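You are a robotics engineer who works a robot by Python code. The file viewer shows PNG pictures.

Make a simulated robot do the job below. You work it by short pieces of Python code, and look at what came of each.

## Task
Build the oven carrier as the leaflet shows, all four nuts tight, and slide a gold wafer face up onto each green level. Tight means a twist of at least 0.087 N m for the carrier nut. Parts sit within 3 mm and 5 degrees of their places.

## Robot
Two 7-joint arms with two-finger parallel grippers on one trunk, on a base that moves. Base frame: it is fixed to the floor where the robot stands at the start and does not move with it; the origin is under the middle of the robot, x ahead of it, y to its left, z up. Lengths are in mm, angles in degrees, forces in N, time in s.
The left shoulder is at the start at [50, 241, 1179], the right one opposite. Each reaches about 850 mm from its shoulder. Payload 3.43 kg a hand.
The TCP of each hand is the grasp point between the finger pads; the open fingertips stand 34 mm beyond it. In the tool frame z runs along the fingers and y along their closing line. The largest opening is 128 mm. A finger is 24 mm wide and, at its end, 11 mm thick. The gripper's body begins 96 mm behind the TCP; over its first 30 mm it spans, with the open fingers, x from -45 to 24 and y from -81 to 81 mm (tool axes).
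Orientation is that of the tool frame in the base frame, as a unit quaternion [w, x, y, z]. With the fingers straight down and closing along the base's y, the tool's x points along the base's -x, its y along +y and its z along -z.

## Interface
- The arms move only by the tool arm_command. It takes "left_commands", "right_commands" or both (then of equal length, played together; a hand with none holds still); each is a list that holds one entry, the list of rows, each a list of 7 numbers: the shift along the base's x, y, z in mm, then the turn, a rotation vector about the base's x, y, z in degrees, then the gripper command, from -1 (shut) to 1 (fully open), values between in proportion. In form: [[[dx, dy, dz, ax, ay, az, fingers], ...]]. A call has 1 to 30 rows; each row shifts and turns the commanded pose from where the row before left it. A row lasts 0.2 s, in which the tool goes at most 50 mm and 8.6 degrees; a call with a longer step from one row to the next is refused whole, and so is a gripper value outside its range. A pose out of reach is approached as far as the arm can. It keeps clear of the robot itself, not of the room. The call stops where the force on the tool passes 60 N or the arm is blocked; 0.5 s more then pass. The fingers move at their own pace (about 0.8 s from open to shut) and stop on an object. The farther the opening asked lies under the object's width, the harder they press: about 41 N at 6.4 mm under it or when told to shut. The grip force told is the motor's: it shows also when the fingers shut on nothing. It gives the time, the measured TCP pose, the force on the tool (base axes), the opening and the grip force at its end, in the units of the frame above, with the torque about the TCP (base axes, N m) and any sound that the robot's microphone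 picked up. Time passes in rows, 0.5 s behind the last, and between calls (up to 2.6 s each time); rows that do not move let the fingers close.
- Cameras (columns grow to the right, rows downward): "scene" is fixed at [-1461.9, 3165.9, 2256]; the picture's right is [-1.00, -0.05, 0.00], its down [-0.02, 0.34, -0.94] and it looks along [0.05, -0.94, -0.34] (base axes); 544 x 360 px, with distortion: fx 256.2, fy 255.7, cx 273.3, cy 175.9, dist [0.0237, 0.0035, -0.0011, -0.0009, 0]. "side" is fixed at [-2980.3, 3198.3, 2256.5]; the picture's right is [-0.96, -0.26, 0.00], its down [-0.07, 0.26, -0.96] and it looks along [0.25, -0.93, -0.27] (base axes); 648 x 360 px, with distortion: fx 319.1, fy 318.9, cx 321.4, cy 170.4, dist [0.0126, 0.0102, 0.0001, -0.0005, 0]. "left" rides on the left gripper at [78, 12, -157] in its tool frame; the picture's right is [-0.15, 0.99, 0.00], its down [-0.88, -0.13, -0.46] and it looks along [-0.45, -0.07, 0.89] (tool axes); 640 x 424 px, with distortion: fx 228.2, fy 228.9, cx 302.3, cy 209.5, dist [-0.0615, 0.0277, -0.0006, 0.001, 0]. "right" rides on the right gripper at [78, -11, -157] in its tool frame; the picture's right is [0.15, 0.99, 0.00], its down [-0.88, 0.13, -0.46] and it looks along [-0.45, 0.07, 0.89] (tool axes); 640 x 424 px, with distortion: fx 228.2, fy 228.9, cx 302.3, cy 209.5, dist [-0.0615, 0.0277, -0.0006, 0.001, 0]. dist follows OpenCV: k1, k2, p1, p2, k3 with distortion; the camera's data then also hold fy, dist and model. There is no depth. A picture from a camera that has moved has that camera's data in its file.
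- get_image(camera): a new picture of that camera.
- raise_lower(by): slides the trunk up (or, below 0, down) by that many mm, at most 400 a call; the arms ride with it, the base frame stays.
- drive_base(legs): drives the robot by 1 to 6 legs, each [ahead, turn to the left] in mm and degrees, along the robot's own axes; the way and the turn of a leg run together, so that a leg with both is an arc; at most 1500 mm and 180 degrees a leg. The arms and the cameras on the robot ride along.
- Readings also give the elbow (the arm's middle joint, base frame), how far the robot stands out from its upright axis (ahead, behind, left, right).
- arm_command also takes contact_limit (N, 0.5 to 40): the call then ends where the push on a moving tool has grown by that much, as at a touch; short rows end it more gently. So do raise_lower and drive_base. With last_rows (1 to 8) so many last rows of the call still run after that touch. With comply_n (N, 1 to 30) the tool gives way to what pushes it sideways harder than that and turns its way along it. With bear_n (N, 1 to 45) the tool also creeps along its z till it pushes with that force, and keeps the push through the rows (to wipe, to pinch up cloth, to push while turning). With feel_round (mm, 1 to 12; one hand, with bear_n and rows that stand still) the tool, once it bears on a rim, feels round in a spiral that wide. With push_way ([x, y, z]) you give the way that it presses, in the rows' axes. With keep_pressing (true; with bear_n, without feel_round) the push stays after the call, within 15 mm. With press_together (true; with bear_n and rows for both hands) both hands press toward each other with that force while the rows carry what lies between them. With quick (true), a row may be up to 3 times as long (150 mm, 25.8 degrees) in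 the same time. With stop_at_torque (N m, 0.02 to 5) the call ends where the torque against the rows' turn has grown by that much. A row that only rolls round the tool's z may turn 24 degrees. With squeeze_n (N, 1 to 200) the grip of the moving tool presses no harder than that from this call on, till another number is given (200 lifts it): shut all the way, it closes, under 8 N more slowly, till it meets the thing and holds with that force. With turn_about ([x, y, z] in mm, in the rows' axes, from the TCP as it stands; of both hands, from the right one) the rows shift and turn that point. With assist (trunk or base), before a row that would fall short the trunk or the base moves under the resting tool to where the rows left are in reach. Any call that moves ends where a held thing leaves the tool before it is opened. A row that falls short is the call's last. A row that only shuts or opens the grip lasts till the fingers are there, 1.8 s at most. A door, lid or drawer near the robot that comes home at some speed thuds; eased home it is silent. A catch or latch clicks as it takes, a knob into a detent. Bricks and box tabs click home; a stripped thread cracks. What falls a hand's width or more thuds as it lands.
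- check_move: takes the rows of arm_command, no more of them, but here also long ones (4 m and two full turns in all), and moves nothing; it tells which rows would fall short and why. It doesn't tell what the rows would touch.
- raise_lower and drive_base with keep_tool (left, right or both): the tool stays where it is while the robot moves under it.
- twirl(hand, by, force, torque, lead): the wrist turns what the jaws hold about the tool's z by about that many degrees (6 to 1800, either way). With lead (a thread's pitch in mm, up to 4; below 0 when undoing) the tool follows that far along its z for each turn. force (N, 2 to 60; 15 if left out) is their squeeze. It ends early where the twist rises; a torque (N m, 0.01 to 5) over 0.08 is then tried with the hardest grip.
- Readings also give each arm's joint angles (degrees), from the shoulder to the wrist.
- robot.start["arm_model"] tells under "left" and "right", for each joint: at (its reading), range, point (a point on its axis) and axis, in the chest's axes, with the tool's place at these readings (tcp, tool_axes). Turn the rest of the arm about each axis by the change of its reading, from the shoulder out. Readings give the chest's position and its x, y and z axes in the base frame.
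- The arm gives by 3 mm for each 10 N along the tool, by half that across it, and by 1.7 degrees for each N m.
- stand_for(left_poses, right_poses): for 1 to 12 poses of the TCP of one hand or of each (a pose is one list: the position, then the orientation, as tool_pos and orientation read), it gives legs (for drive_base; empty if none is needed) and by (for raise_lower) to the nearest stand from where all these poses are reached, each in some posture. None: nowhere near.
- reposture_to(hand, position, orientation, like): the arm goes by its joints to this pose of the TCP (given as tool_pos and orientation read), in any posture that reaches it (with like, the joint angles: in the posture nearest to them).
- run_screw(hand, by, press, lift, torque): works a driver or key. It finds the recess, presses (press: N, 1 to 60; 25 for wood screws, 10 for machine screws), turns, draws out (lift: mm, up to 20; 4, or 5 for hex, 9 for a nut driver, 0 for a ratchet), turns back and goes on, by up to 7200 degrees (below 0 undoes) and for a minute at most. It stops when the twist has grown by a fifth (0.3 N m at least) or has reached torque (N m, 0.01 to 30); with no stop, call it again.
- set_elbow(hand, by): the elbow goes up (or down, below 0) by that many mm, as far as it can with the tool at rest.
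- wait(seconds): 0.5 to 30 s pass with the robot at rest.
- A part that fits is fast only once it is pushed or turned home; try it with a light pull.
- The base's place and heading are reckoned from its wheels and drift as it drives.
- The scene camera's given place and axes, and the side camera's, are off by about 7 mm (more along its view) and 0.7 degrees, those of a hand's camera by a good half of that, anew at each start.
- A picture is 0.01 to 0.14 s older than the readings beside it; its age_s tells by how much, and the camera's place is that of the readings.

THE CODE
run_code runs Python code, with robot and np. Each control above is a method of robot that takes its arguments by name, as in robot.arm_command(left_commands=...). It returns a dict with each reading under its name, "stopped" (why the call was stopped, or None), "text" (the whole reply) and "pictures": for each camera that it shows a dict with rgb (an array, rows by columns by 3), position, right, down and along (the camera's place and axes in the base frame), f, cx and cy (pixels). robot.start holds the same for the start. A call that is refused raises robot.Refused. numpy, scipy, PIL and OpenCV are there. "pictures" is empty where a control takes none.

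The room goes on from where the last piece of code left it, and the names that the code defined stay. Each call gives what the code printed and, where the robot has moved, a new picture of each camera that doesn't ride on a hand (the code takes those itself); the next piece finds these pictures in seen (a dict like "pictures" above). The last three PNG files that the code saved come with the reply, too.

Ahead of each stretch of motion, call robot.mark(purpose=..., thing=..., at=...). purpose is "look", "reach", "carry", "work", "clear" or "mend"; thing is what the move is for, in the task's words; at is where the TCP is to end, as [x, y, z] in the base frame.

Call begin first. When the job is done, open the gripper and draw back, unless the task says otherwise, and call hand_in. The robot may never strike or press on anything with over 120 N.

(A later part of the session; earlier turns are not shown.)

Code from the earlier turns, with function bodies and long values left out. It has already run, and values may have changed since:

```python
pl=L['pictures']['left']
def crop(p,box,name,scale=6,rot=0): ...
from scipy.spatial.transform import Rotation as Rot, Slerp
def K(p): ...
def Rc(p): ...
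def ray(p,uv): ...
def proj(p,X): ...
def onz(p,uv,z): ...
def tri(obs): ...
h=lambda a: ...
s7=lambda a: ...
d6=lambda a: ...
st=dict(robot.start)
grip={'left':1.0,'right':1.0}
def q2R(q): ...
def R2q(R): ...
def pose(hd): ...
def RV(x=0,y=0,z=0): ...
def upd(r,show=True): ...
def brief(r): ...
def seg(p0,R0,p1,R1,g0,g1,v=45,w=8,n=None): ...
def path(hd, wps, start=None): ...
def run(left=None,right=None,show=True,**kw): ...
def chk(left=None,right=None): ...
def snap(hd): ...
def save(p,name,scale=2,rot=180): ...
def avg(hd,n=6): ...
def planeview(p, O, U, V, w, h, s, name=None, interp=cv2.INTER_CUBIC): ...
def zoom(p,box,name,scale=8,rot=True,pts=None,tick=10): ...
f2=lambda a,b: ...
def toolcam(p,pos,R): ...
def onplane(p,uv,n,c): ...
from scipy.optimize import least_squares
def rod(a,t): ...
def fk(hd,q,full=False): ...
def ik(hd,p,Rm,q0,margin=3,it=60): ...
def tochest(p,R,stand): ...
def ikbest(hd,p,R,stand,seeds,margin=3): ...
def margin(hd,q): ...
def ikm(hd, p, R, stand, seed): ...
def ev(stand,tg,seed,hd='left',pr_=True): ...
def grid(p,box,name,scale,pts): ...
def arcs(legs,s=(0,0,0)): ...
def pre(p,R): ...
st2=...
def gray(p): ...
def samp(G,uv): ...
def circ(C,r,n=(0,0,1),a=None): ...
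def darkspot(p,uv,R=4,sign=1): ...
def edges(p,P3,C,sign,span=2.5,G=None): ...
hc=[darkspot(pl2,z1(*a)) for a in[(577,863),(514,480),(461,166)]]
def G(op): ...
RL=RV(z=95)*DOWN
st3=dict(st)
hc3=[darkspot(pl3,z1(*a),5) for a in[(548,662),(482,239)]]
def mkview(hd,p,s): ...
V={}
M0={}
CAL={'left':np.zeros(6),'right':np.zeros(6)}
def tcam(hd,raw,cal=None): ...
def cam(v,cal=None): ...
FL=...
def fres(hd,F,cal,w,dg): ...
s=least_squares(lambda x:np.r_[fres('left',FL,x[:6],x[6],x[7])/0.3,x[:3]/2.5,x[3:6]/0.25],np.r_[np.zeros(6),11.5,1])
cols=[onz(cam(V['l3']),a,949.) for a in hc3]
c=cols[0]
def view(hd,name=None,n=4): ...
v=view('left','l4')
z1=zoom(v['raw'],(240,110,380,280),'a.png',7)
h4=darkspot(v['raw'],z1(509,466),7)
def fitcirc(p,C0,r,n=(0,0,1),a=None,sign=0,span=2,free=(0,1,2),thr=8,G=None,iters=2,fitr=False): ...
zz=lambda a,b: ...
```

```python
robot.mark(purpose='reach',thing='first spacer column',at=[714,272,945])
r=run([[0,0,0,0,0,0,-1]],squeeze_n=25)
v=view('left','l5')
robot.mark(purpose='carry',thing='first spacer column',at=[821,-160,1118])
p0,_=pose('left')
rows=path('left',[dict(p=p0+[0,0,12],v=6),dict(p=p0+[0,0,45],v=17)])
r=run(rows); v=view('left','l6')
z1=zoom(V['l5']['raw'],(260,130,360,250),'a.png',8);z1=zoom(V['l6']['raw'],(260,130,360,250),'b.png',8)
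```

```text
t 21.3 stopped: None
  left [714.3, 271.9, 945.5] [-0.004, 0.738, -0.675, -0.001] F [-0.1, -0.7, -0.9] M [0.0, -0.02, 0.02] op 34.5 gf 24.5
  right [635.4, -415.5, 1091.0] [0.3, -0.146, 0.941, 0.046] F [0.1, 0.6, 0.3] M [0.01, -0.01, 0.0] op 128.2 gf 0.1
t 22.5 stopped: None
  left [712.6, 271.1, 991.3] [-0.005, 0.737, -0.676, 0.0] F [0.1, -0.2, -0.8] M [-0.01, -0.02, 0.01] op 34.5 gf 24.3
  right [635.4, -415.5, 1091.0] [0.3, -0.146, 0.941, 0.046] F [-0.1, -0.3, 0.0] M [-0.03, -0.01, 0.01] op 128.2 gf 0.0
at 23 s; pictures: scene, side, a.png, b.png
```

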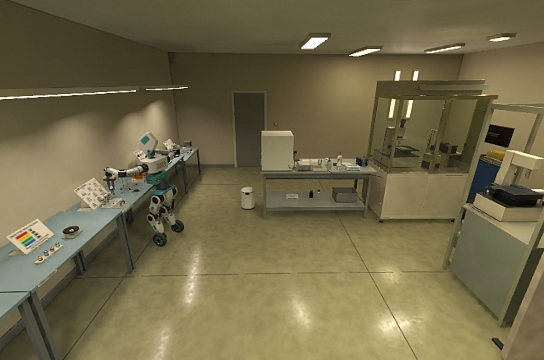

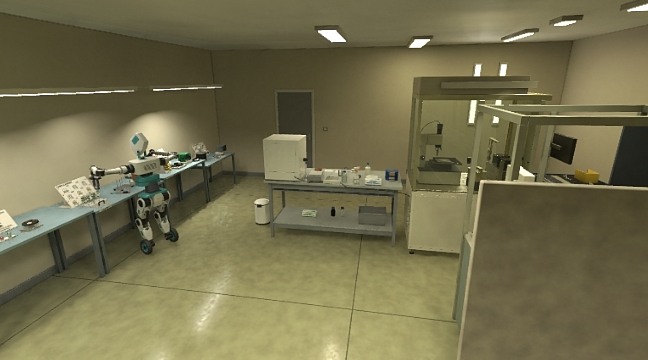

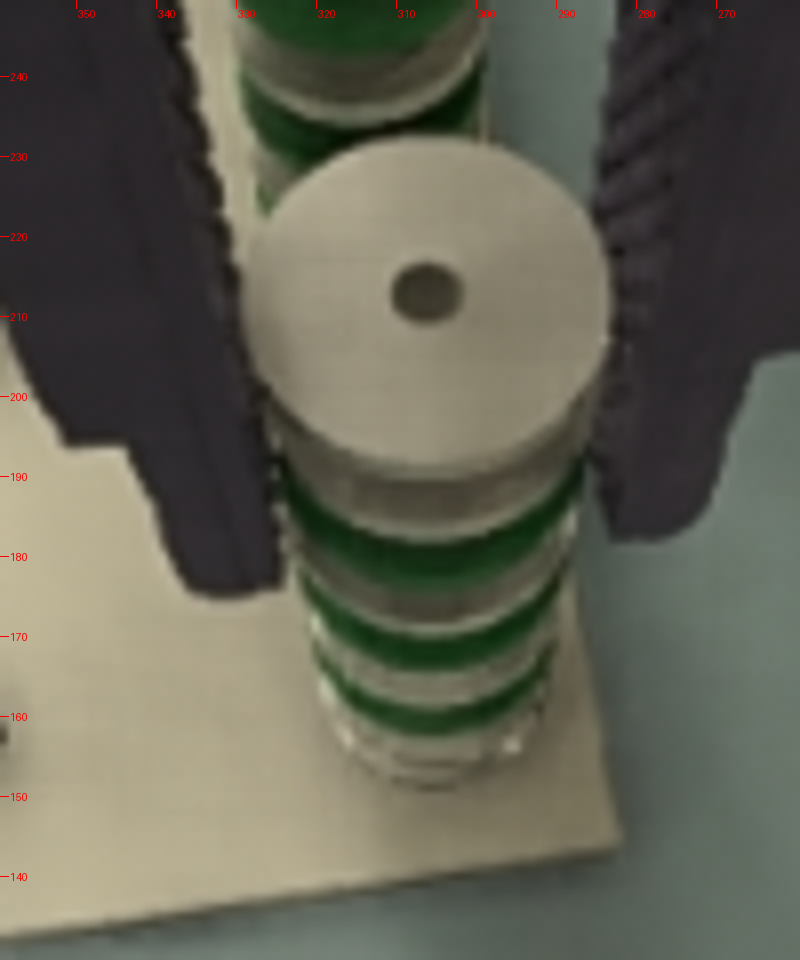

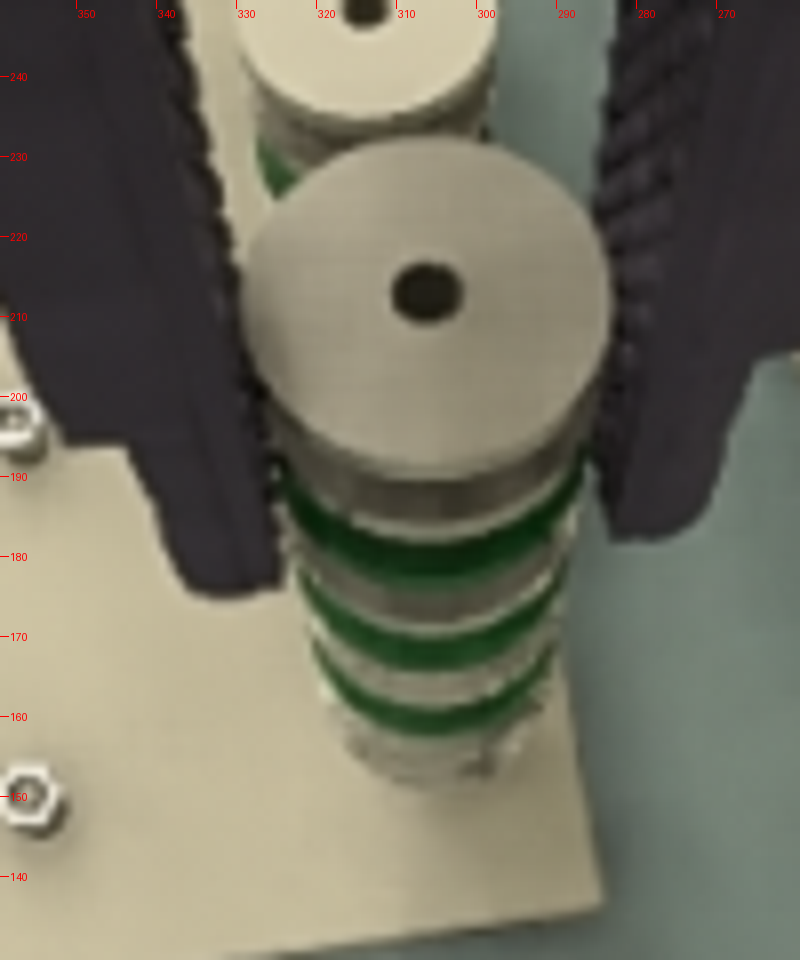

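```python
from scipy.interpolate import CubicSpline, PchipInterpolator
def spline(hd,pts,R1=None,g=None,v=40,w=7,ease=True,gs=None):
    p0,R0=pose(hd);P=np.array([p0]+[np.array(p,float) for p in pts]);s=np.r_[0,np.cumsum(np.linalg.norm(np.diff(P,axis=0),axis=1))]
    f=PchipInterpolator(s,P);ss=np.linspace(0,s[-1],400);Q=f(ss);L=np.r_[0,np.cumsum(np.linalg.norm(np.diff(Q,axis=0),axis=1))]
    rv=np.zeros(3) if R1 is None else np.degrees((R1*R0.inv()).as_rotvec())
    n=int(np.ceil(max(L[-1]/v,np.linalg.norm(rv)/w,1)))
    wts=np.ones(n)
    if ease and n>=3: wts=np.r_[0.5,np.ones(n-1),0.6,0.3]
    u=np.r_[0,np.cumsum(wts)]/wts.sum()
    X=f(np.interp(u*L[-1],L,ss));g=grip[hd] if g is None else g
    return [list(map(float,X[i+1]-X[i]))+list(map(float,rv*(u[i+1]-u[i])))+[float(g)] for i in range(len(wts))]
rows=spline('left',[[735,190,1065],[790,0,1119],[821,-160,1118]])
r=chk(rows)
if 'every row' in r['text']:
    run(rows);print(st['left_joint angles'],st['chest position'])
    v=view('left','l7');w=view('right','r7');save(v['raw'],'l.png');zoom(w['raw'],(340,110,500,300),'r.png',6)
```

```text
every row is in reach
t 23.6 stopped: stopped in row 4 (left hand): the held thing left the tool; the commanded pose is now the measured one
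  left [721.6, 238.9, 1026.3] [-0.007, 0.738, -0.675, 0.001] F [-0.4, 0.9, 0.6] M [0.01, 0.01, -0.02] op 10.8 gf 0.1
  right [635.5, -415.5, 1091.0] [0.3, -0.147, 0.941, 0.047] F [-0.1, 0.1, -0.2] M [0.02, -0.02, 0.03] op 128.2 gf 0.1
[57.3, 96.3, -43.5, 117.3, -81.3, 100.6, -46.5] [292.2, -114.5, 1179.7]
at 24 s; pictures: scene, side, l.png, r.png
```

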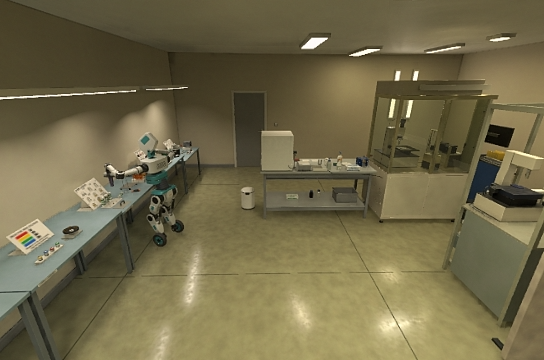

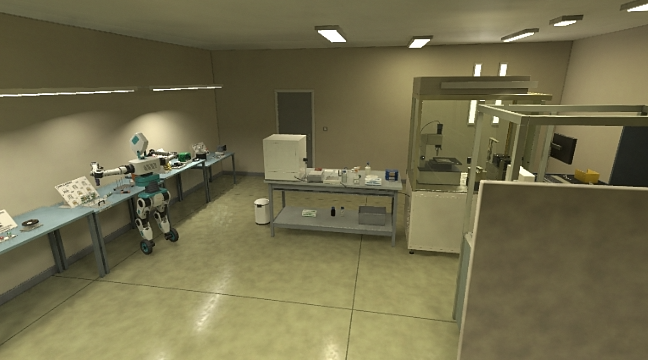

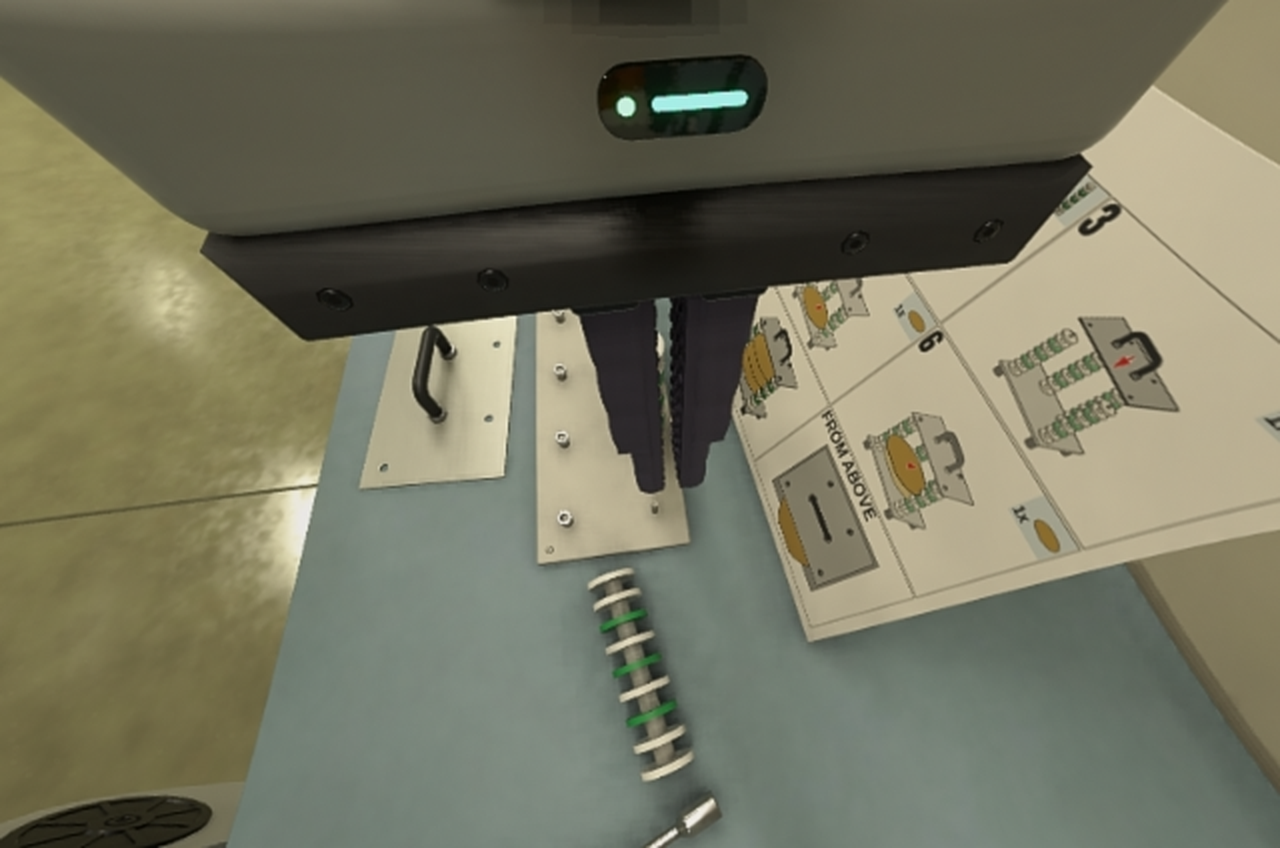

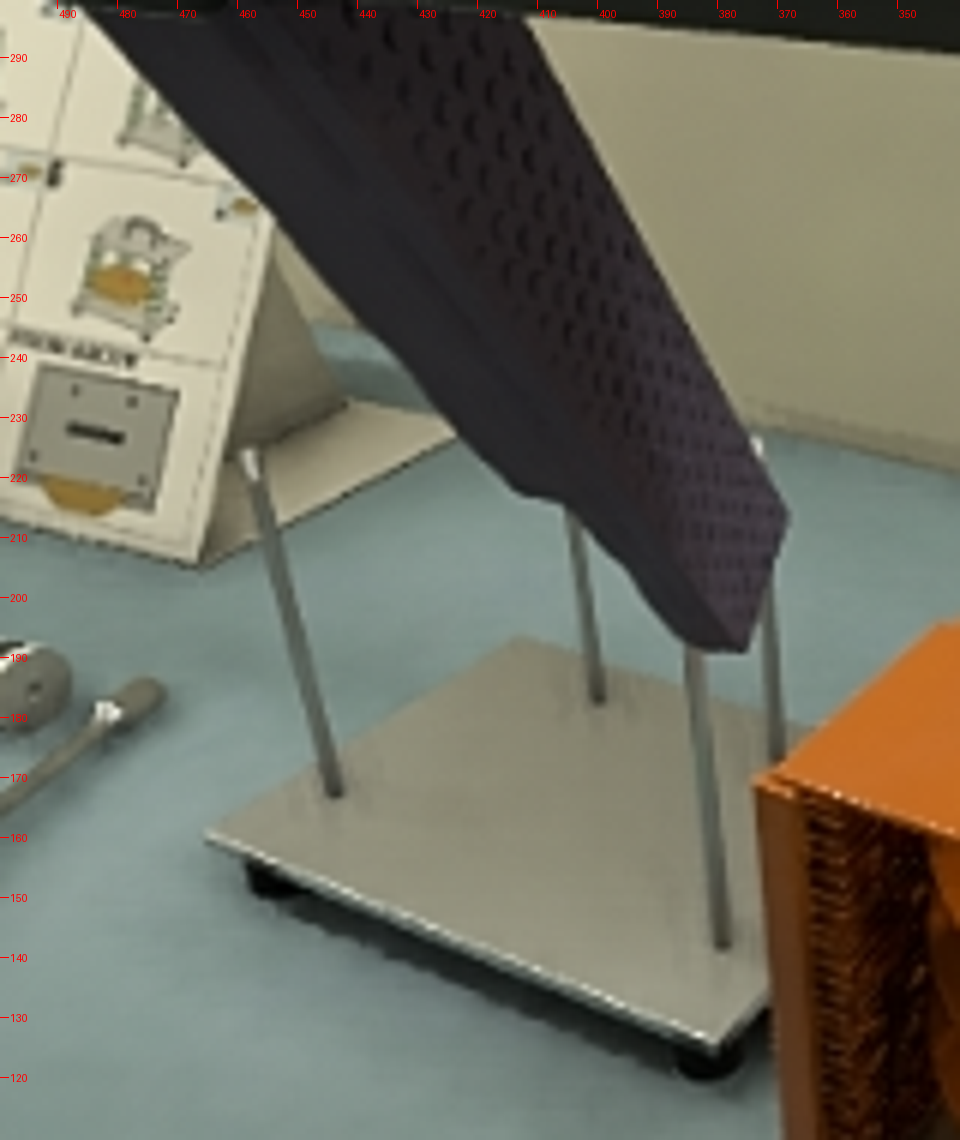

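```python
print(st['text'])
v2=view('left','l8');w=view('right','r8')
z1=zoom(v2['raw'],(270,10,380,200),'a.png',7)
z2=zoom(w['raw'],(460,150,640,275),'b.png',7)
print(np.abs(v2['raw']['rgb'].astype(int)-v['raw']['rgb']).max())
print(proj(cam(v2),[[713,272.5,z] for z in(822,832,842,862,882,902)]))
print(proj(cam(w),[[713,272.5,z] for z in(822,832,842,862,882,902)]))
```

```text
clock: 23.6
left_tool_pos: [721.6, 238.9, 1026.3]
left_orientation: [-0.007, 0.738, -0.675, 0.001]
left_ft_force: [-0.4, 0.9, 0.6]
left_moment: [0.01, 0.01, -0.02]
left_opening: 10.8
left_grip_force: 0.1
left_joint angles: [57.3, 96.3, -43.5, 117.3, -81.3, 100.6, -46.5]
left_elbow: [477.0, 405.8, 1201.7]
right_tool_pos: [635.5, -415.5, 1091.0]
right_orientation: [0.3, -0.147, 0.941, 0.047]
right_ft_force: [-0.1, 0.1, -0.2]
right_moment: [0.02, -0.02, 0.03]
right_opening: 128.2
right_grip_force: 0.1
right_joint angles: [94.9, 71.6, -70.4, 135.4, -90.5, 75.8, -146.8]
right_elbow: [309.8, -668.3, 1195.8]
left joints allow a turn about the tool's z of: [120.0, -220.0]
trunk travel left (down, up): [-351.0, 50.0]
robot x, y, heading: [290.0, -113.8, -15.6]
stands out: [476.0, 280.0, 612.0, 593.0]
chest position: [292.2, -114.5, 1179.7]
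chest axes: [[0.9642, -0.2652, -0.0002], [0.2652, 0.9642, 0.0001], [0.0001, -0.0001, 1.0]]
stopped in row 4 (left hand): the held thing left the tool; the commanded pose is now the measured one
9
[[312.02 168.62]
 [312.17 170.54]
 [312.34 172.56]
 [312.7  176.92]
 [313.1  181.76]
 [313.54 187.19]]
[[531.85 198.58]
 [533.35 201.83]
 [534.87 205.12]
 [538.   211.88]
 [541.25 218.85]
 [544.63 226.06]]
at 24 s; pictures: a.png, b.png
```

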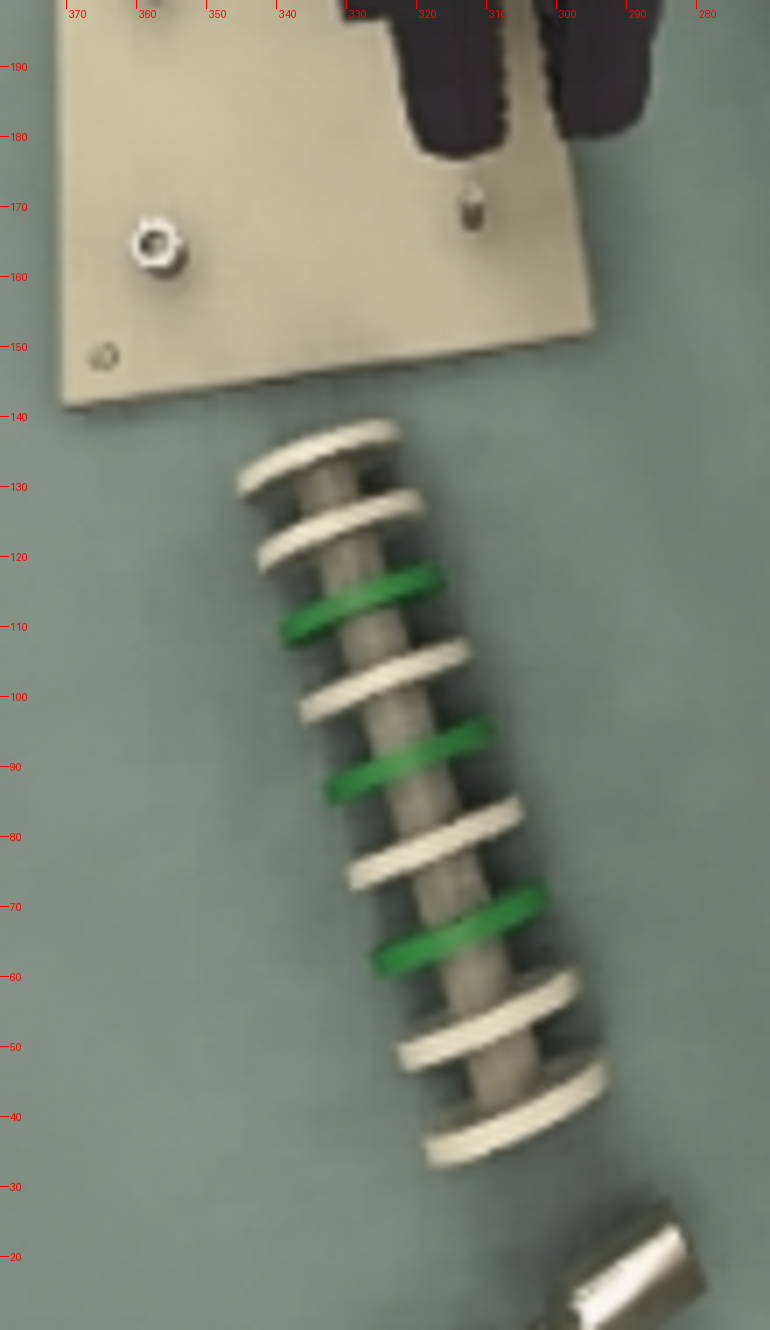

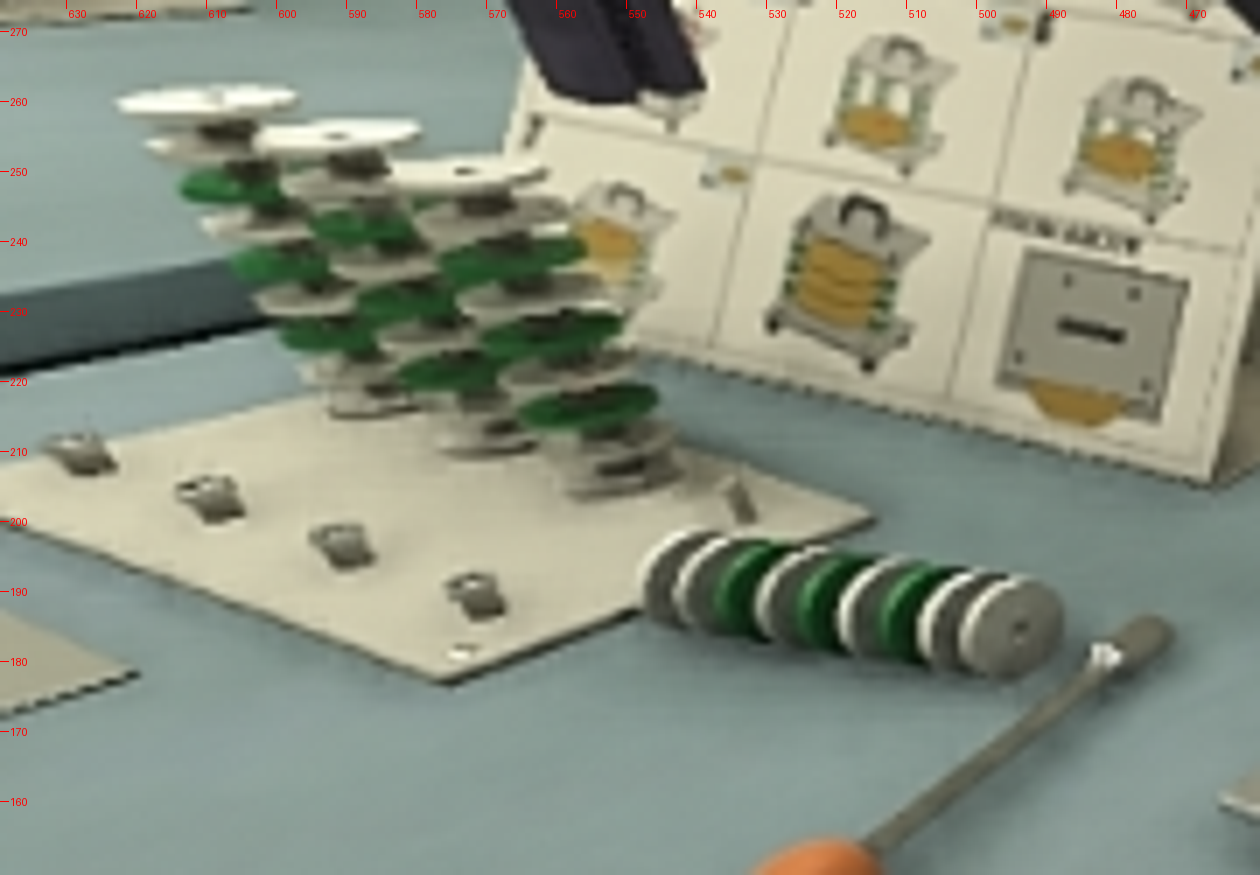

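```python
CMD={hd:pose(hd) for hd in('left','right')}
meas=pose
def cpose(hd): return CMD[hd]
def resync(hd=None):
    for k in([hd] if hd else ['left','right']): CMD[k]=meas(k)
LOG=[]
def run(left=None,right=None,show=True,**kw):
    n=max(len(left or []),len(right or []));a={}
    for hd,rows in(('left',left),('right',right)):
        if rows: a[hd]=rows+[[0,0,0,0,0,0,rows[-1][6]]]*(n-len(rows))
    for i in range(0,n,30):
        r=robot.arm_command(**{hd+'_commands':[rows[i:i+30]] for hd,rows in a.items()},**kw)
        upd(r,False); print('t',r['clock'],'stopped:',r['stopped'])
        for hd,rows in a.items():
            grip[hd]=rows[i:i+30][-1][6]; p,R=CMD[hd]
            for w in rows[i:i+30]: p=p+w[:3];R=RV(*w[3:6])*R
            CMD[hd]=(p,R); mp,mR=meas(hd)
            print(' ',hd,r[hd+'_tool_pos'],'err',mp-p,np.degrees((mR*R.inv()).as_rotvec()),'F',r.get(hd+'_mean force',r[hd+'_ft_force']),'M',r[hd+'_moment'],'op',r[hd+'_opening'],'gf',r[hd+'_grip_force'])
            if r['stopped'] or any(k in kw for k in('comply_n','bear_n','feel_round')): resync(hd)
        ex=[l for l in r['text'].split('\n') if not l.startswith(('left','right','clock','trunk','robot x','stands','chest'))]
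        if ex: print('  ',ex)
        if r['stopped']: break
    return r
def pose(hd): return CMD[hd]     # planning starts from the commanded pose
def mkview(hd,p,s): return dict(hd=hd,raw=p,pos=np.array(s[hd+'_tool_pos'],float),R=q2R(s[hd+'_orientation']),op=s[hd+'_opening'],cmd=CMD[hd])
cv=cam(V['l8'])
Z=836
ends=[onz(cv,z1(*a),Z) for a in[(236,487),(400,428),(428,1155),(606,1072)]];print(ends)
A=(ends[0]+ends[1])/2;B=(ends[2]+ends[3])/2;u=(B-A)/np.linalg.norm(B-A);print(A,B,np.linalg.norm(B-A))
for a in[(320,448),(341,524),(361,600),(385,679),(409,760),(436,843),(462,932),(490,1028),(519,1123)]:
    print((onz(cv,z1(*a),Z+17.5)-A)@u,end=' ')
robot.mark(purpose='reach',thing='second spacer column',at=[707,341,936])
rows=spline('left',[[709,330,1010],[707.3,341.5,992]],R1=RL,g=G(56),v=35)
run(rows);v=view('left','l9');z1=zoom(v['raw'],(240,110,380,280),'a.png',6)
```

```text
[array([661.83, 212.63, 836.  ]), array([696.07, 222.78, 836.  ]), array([698.27,  95.85, 836.  ]), array([730.78, 106.24, 836.  ])]
[678.95 217.7  836.  ] [714.53 101.05 836.  ] 121.9607211363273
1.7855115466698372 17.01386693494968 31.618842165680054 46.45760055233634 61.07927364318853 75.66497579428717 90.53268508665978 105.91801509927194 120.5785875040336 t 25.6 stopped: None
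  left [707.1, 342.7, 992.1] err [-0.2  1.2  0.1] [-0.16 -0.01 -0.06] F [0.8, 0.0, -0.2] M [0.03, -0.01, -0.01] op 56.5 gf 0.1
at 26 s; pictures: scene, side, a.png
```

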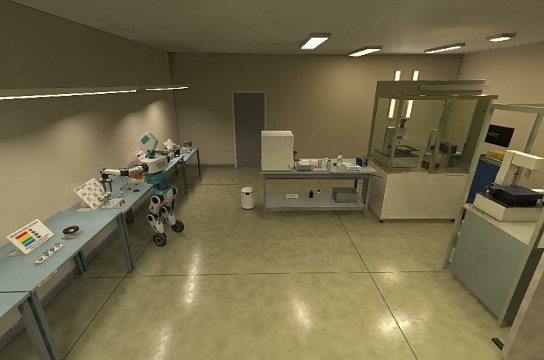

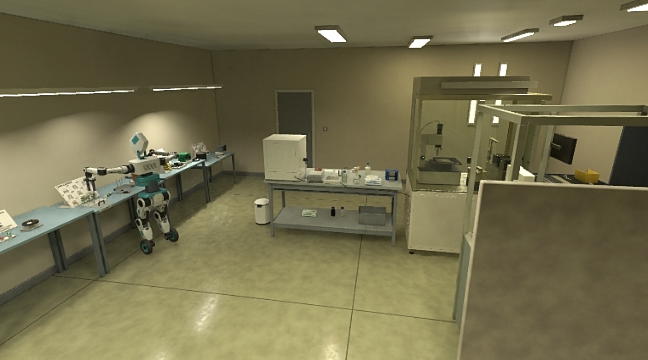

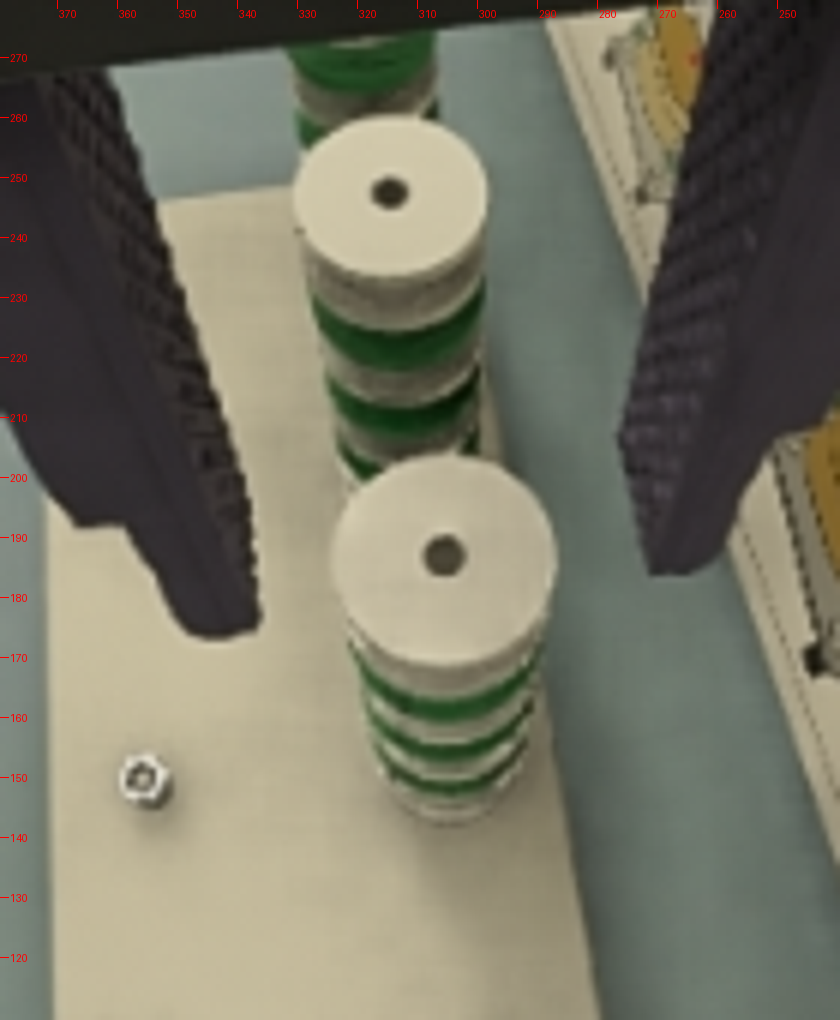

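```python
h9=darkspot(v['raw'],z1(444,555),5);c=onz(cam(v),h9,949);print(c,onz(cam(v),darkspot(v['raw'],z1(390,191),5),949))
run(path('left',[dict(p=[c[0],c[1],936],v=19)]))
v=view('left','l10')
print(fitcirc(cam(v),[c[0],c[1],949],17.5,free=(0,1),fitr=True,a=np.arange(-30,211,5)),v['pos'])
z1=zoom(v['raw'],(240,110,380,280),'a.png',6)
```

```text
[706.87 341.98 949.  ] [701.05 411.36 949.  ]
t 26.7 stopped: None
  left [706.7, 342.7, 936.1] err [-0.17  0.72  0.1 ] [-0.08  0.08 -0.06] F [-0.5, -0.6, 0.1] M [0.01, -0.01, 0.01] op 56.5 gf 0.1
(array([706.85, 343.03, 949.  ]), np.float64(17.488945497088363), np.float64(0.11191069841816094), np.int64(43)) [706.7 342.7 936.1]
at 27 s; pictures: scene, side, a.png
```

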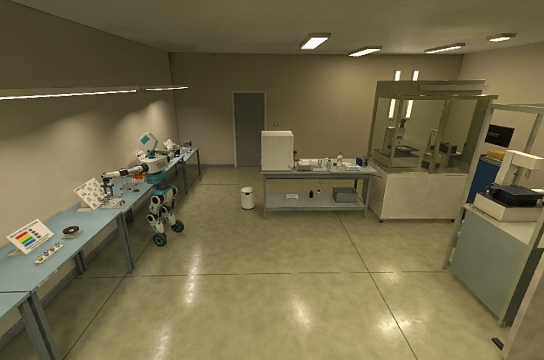

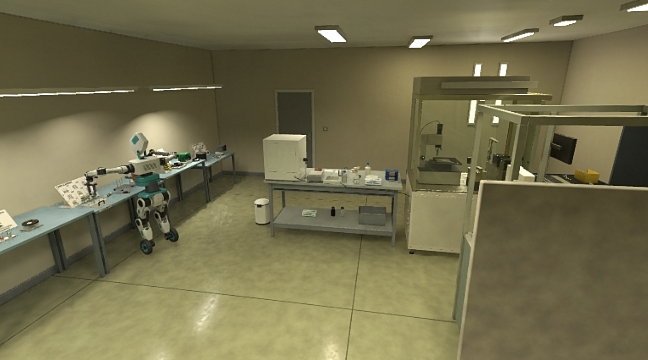

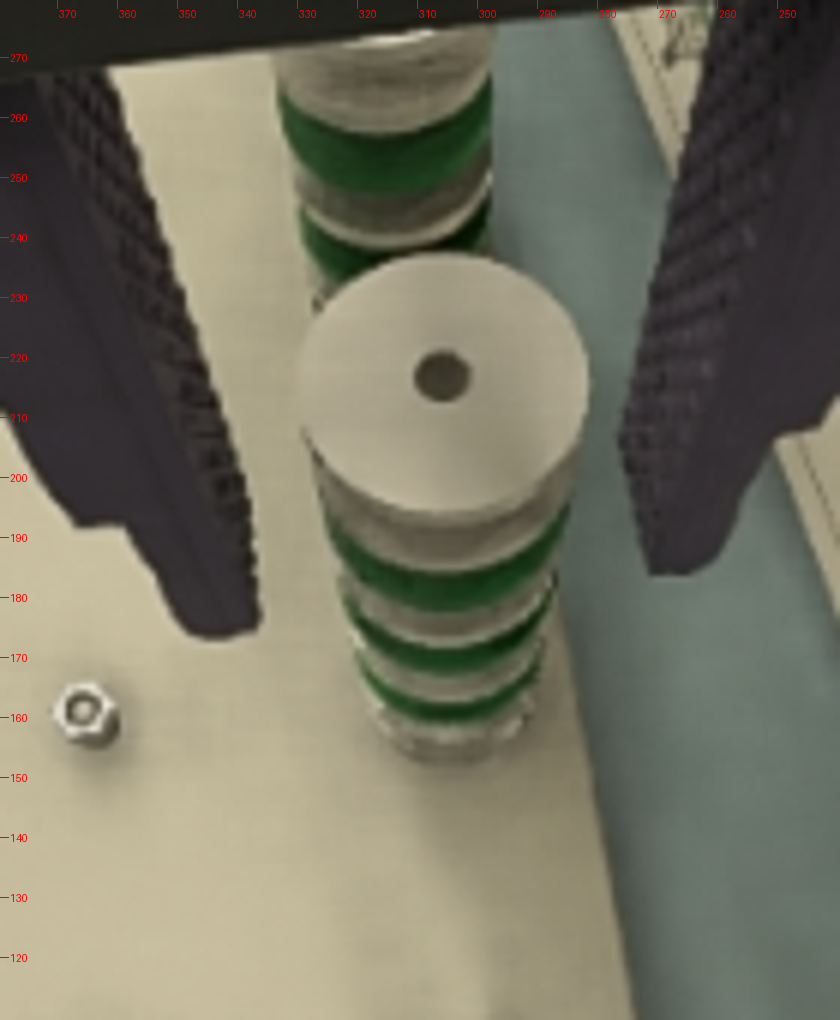

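```python
r=run([[0,0,0,0,0,0,-1]],squeeze_n=200)
vg=view('left','l11')
robot.mark(purpose='carry',thing='second spacer column',at=[821,-160,1108])
p0,_=pose('left')
rows=[[0,0,4,0,0,0,-1],[0,0,9,0,0,0,-1],[0,0,14,0,0,0,-1]]
sv=CMD['left'];CMD['left']=(p0+[0,0,27],sv[1])
rows+=spline('left',[p0+[1,-3,60],[725,230,1060],[785,20,1108],[821,-160,1108]],v=32);CMD['left']=sv
print(len(rows));r=chk(rows[:30])
if 'every row' in r['text']:
    run(rows);print(st['left_joint angles'],st['chest position'])
    v=view('left','l12');w=view('right','r12');save(v['raw'],'l.png');zoom(w['raw'],(340,110,500,300),'r.png',5)
```

```text
t 27.6 stopped: None
  left [707.6, 342.3, 935.8] err [ 0.73  0.32 -0.2 ] [-0.08  0.08 -0.06] F [-0.09, 0.19, -0.15] M [0.0, 0.01, -0.02] op 34.5 gf 40.7
23
every row is in reach
t 32.7 stopped: None
  left [822.9, -159.5, 1106.7] err [ 1.9  0.5 -1.3] [ 0.08 -0.08 -0.06] F [0.0, -0.5, -0.6] M [0.01, -0.02, 0.03] op 34.5 gf 41.0
[109.0, 18.7, -90.0, 70.9, -74.8, 101.6, -16.0] [293.0, -114.3, 1180.4]
at 33 s; pictures: scene, side, l.png, r.png
```

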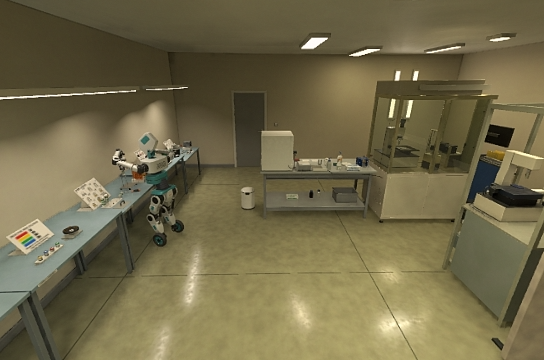

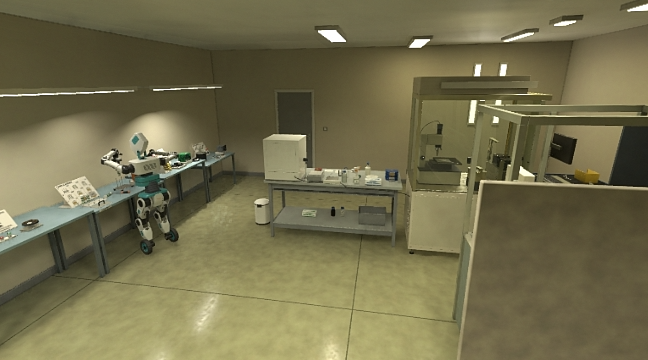

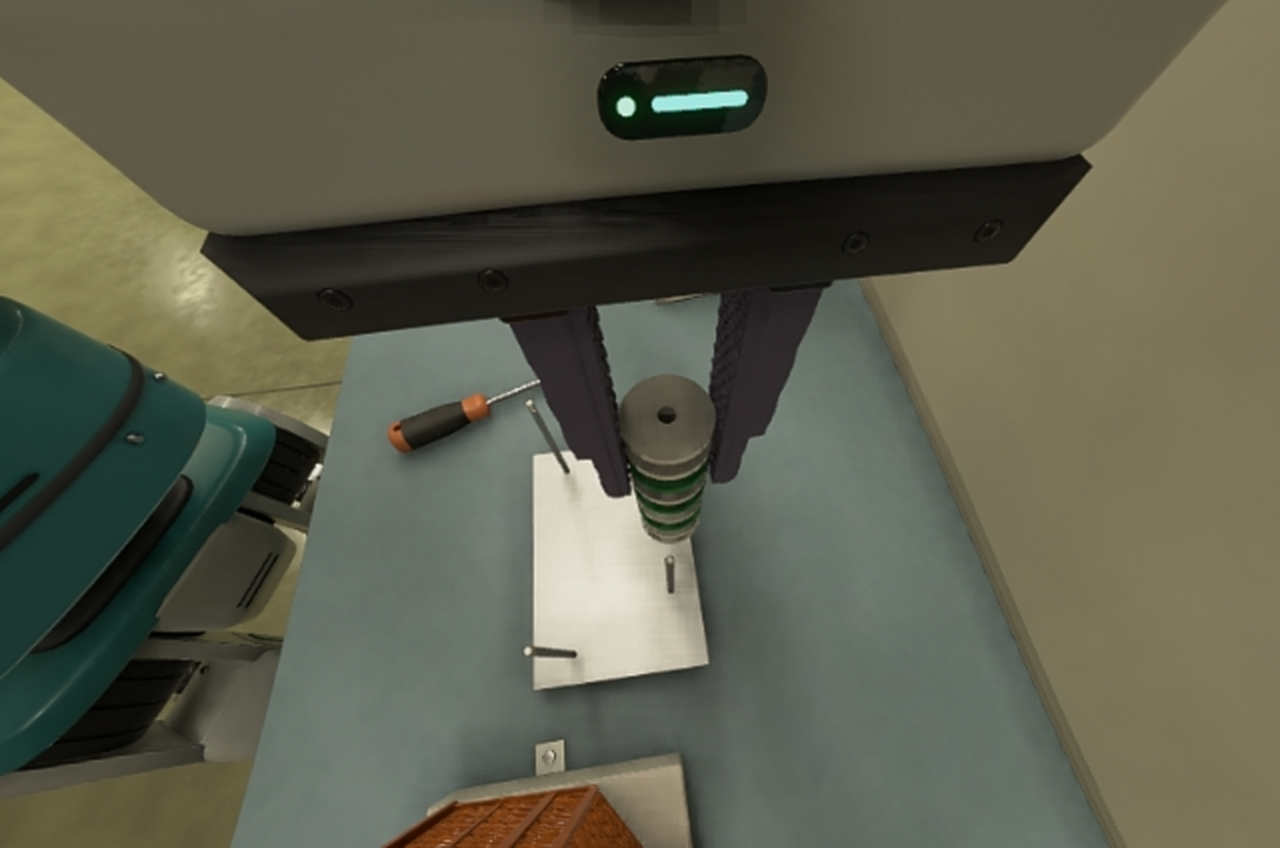

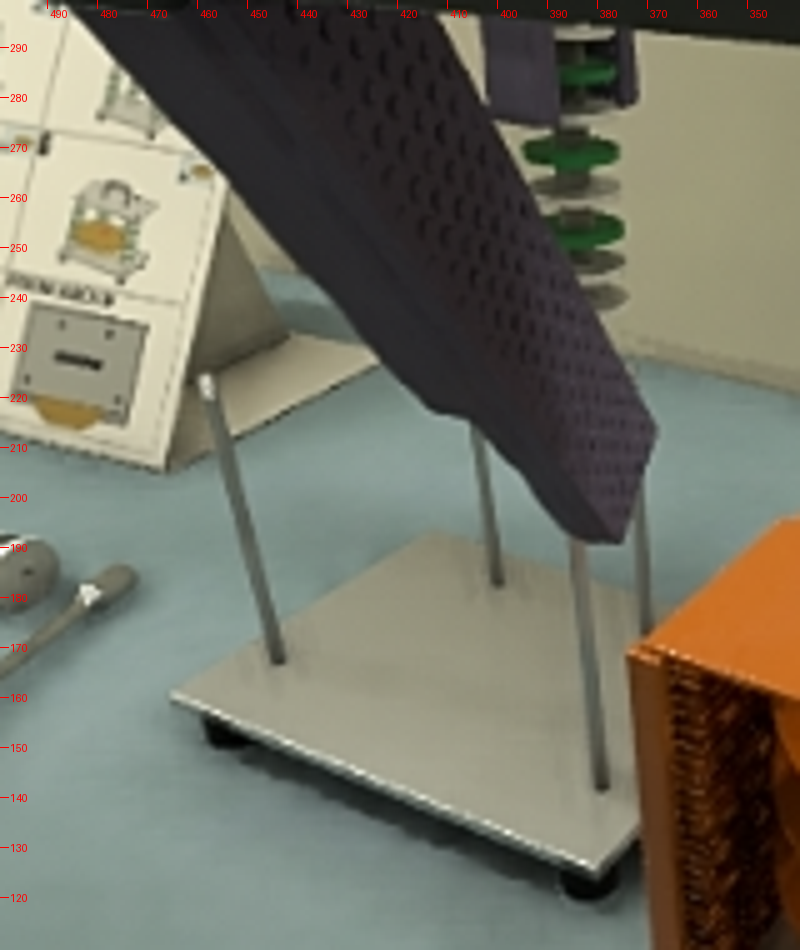

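```python
z1=zoom(v['raw'],(280,115,335,240),'a.png',10)
z2=zoom(v['raw'],(280,70,390,235),'b.png',7)
```

```text
at 33 s; pictures: a.png, b.png
```

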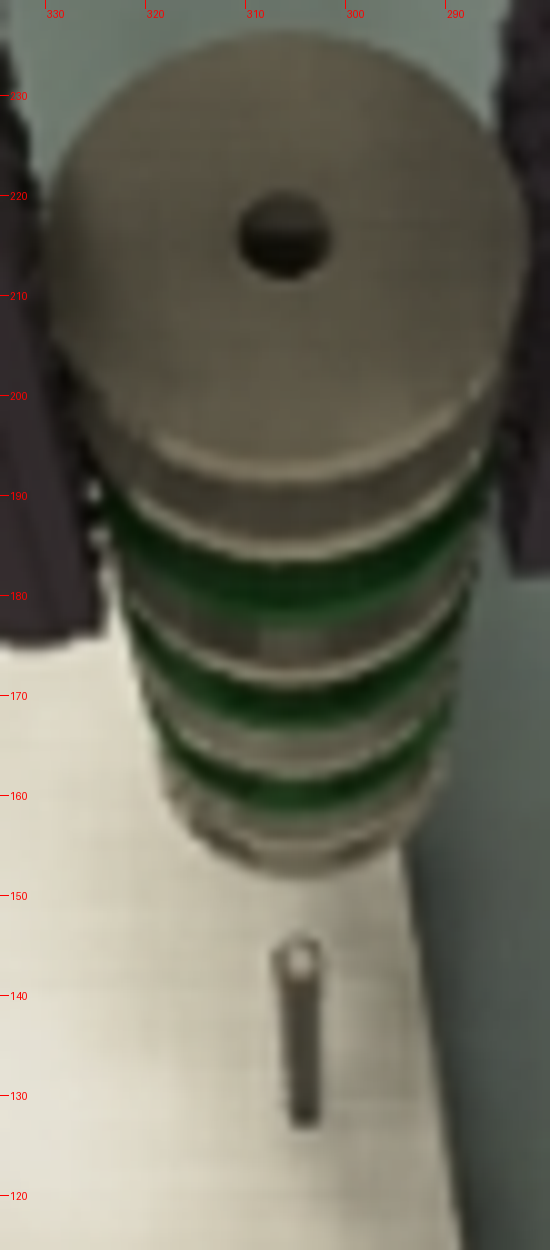

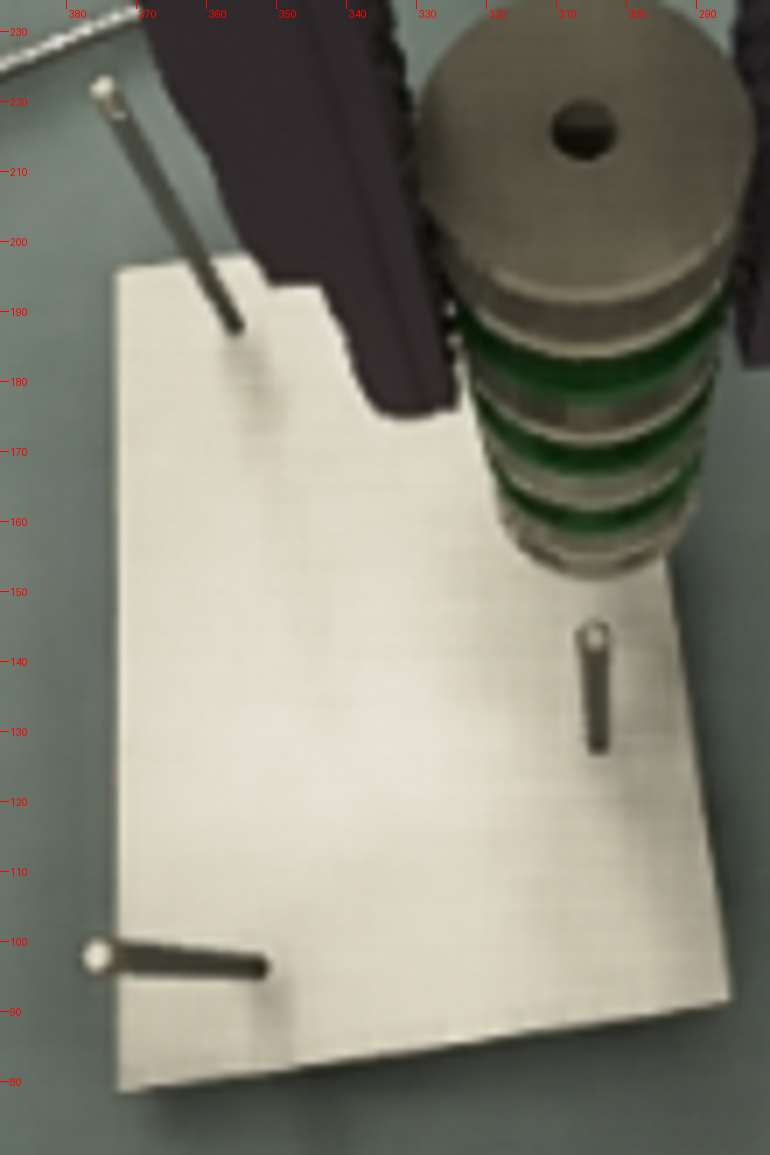

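```python
cv=cam(v)
tips={'RR':darkspot(v['raw'],z1(300,958),2.2,-1),'FL':darkspot(v['raw'],z2(102,87),2.5,-1),'FR':darkspot(v['raw'],z2(97,956),3,-1)}
feet={'RR':z1(304,1113),'FL':z2(235,326),'FR':z2(259,968)}
for k in tips: print(k,tips[k],onz(cv,tips[k],977.5),onz(cv,feet[k],843))
print([onz(cv,z2(*a),843) for a in[(116,270),(118,1092),(733,1000)]])
def colfit(v,ztop,show=None,L=123.3,a=np.arange(-60,61,4)):
    t=tcam(v['hd'],v['raw']);out=[];pts=[]
    rgb=v['raw']['rgb'].astype(float);Gn=(rgb[...,1]-rgb[...,0])*2+100
    C,r,e,n=fitcirc(t,[0,0,ztop],17.5,a=np.arange(115,246,4),free=(0,1),thr=3,span=2.5);print('top',C,e,n);pts+=list(proj(t,circ(C,17.5)))
    for k in(2,4,6):
        z=ztop+k*(L-4)/8+4
        Cg,r,e,n=fitcirc(t,[C[0],C[1],z],17.5,a=a,free=(0,1),thr=3,G=Gn,sign=-1,span=1.5);print('green',k,Cg,e,n);out.append(Cg);pts+=list(proj(t,circ(Cg,17.5,a=a[::3])))
    Cb,r,e,n=fitcirc(t,[Cg[0],Cg[1],ztop+L],17.5,a=a,free=(0,1),thr=3,span=1.2);print('bottom',Cb,e,n);pts+=list(proj(t,circ(Cb,17.5,a=a[::3])))
    if show: zoom(v['raw'],(275,135,340,245),show,10,pts=pts)
    return C,out,Cb
print('before');_=colfit(V['l11'],-13.2,'a.png')
print('now');C,gs,Cb=colfit(v,-13.2,'b.png')
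print(v['pos']+v['R'].apply(Cb))
```

```text
RR [304.63 143.72] [ 821.69 -182.65  977.5 ] [ 821.88 -183.26  843.  ]
FL [374.83 222.06] [726.43 -65.68 977.5 ] [726.28 -64.84 843.  ]
FR [375.64  97.98] [ 738.13 -229.23  977.5 ] [ 738.37 -229.66  843.  ]
[array([691.19, -45.54, 843.  ]), array([ 706.45, -254.17,  843.  ]), array([ 850.38, -243.33,  843.  ])]
before
top [  0.52   0.23 -13.2 ] 0.06687711317307403 33
green 2 [ 0.14  0.09 20.62] 0.20628782327606132 31
green 4 [ 0.27 -0.26 50.45] 0.10705633387966908 31
green 6 [ 0.46 -0.32 80.27] 0.09025495817430546 31
bottom [  0.2   -0.24 110.1 ] 0.5945773056670313 31
now
top [  0.76   0.18 -13.2 ] 0.1012187843927432 33
green 2 [ 0.6   0.17 20.62] 0.19247178995958264 31
green 4 [ 0.66  0.02 50.45] 0.1149159608558715 29
green 6 [ 0.96 -0.33 80.27] 0.1396614870526406 31
bottom [  0.57  -0.2  110.1 ] 0.1147059042655296 31
[ 823.3  -159.88  996.6 ]
at 33 s; pictures: a.png, b.png
```

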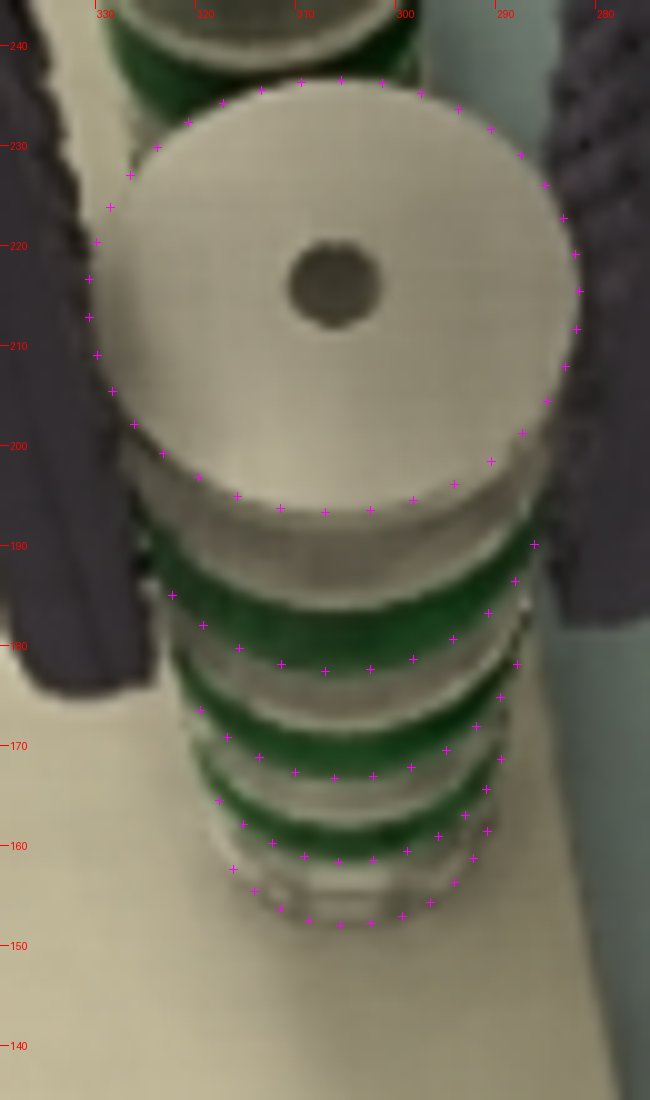

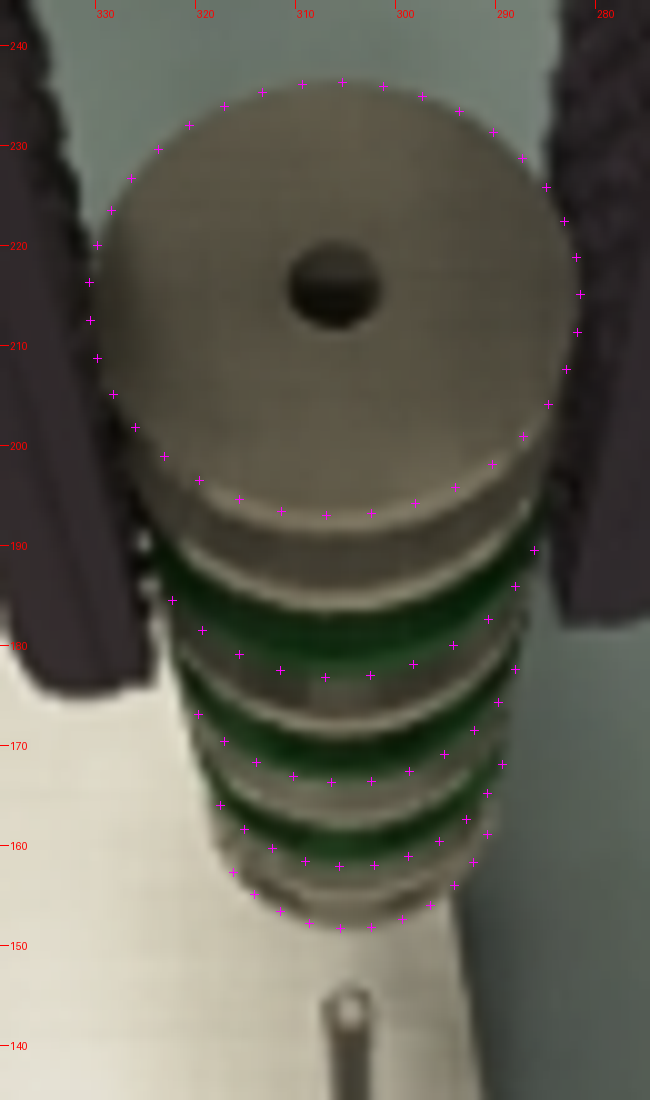

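```python
def rel(hd,d,n=None,v=15,R=None,g=None):
    p,R0=pose(hd);w=dict(p=p+np.array(d,float),v=v)
    if n: w['n']=n
    if R is not None: w['R']=R
    if g is not None: w['g']=g
    return path(hd,[w])
robot.mark(purpose='carry',thing='second spacer column',at=[821.3,-182.3,1092])
run(rel('left',[-1.6,-22.8,-14.5],n=4),[[0,0,0,0,0,0,G(22)]])
v=view('left','l13');w=view('right','r13');cv=cam(v)
z2=zoom(v['raw'],(280,90,390,255),'a.png',7);z3=zoom(w['raw'],(340,130,470,290),'b.png',7)
```

```text
t 33.9 stopped: None
  left [821.1, -181.7, 1093.4] err [ 1.7  1.1 -0.1] [ 0.08 -0.08 -0.06] F [0.2, 0.1, -0.9] M [0.0, 0.0, 0.04] op 34.5 gf 41.2
  right [635.7, -415.5, 1089.5] err [ 0.2  0.  -1.5] [-0.11 -0.02 -0.03] F [1.0, 0.0, -0.1] M [0.01, -0.01, -0.02] op 22.1 gf 0.0
at 34 s; pictures: scene, side, a.png, b.png
```

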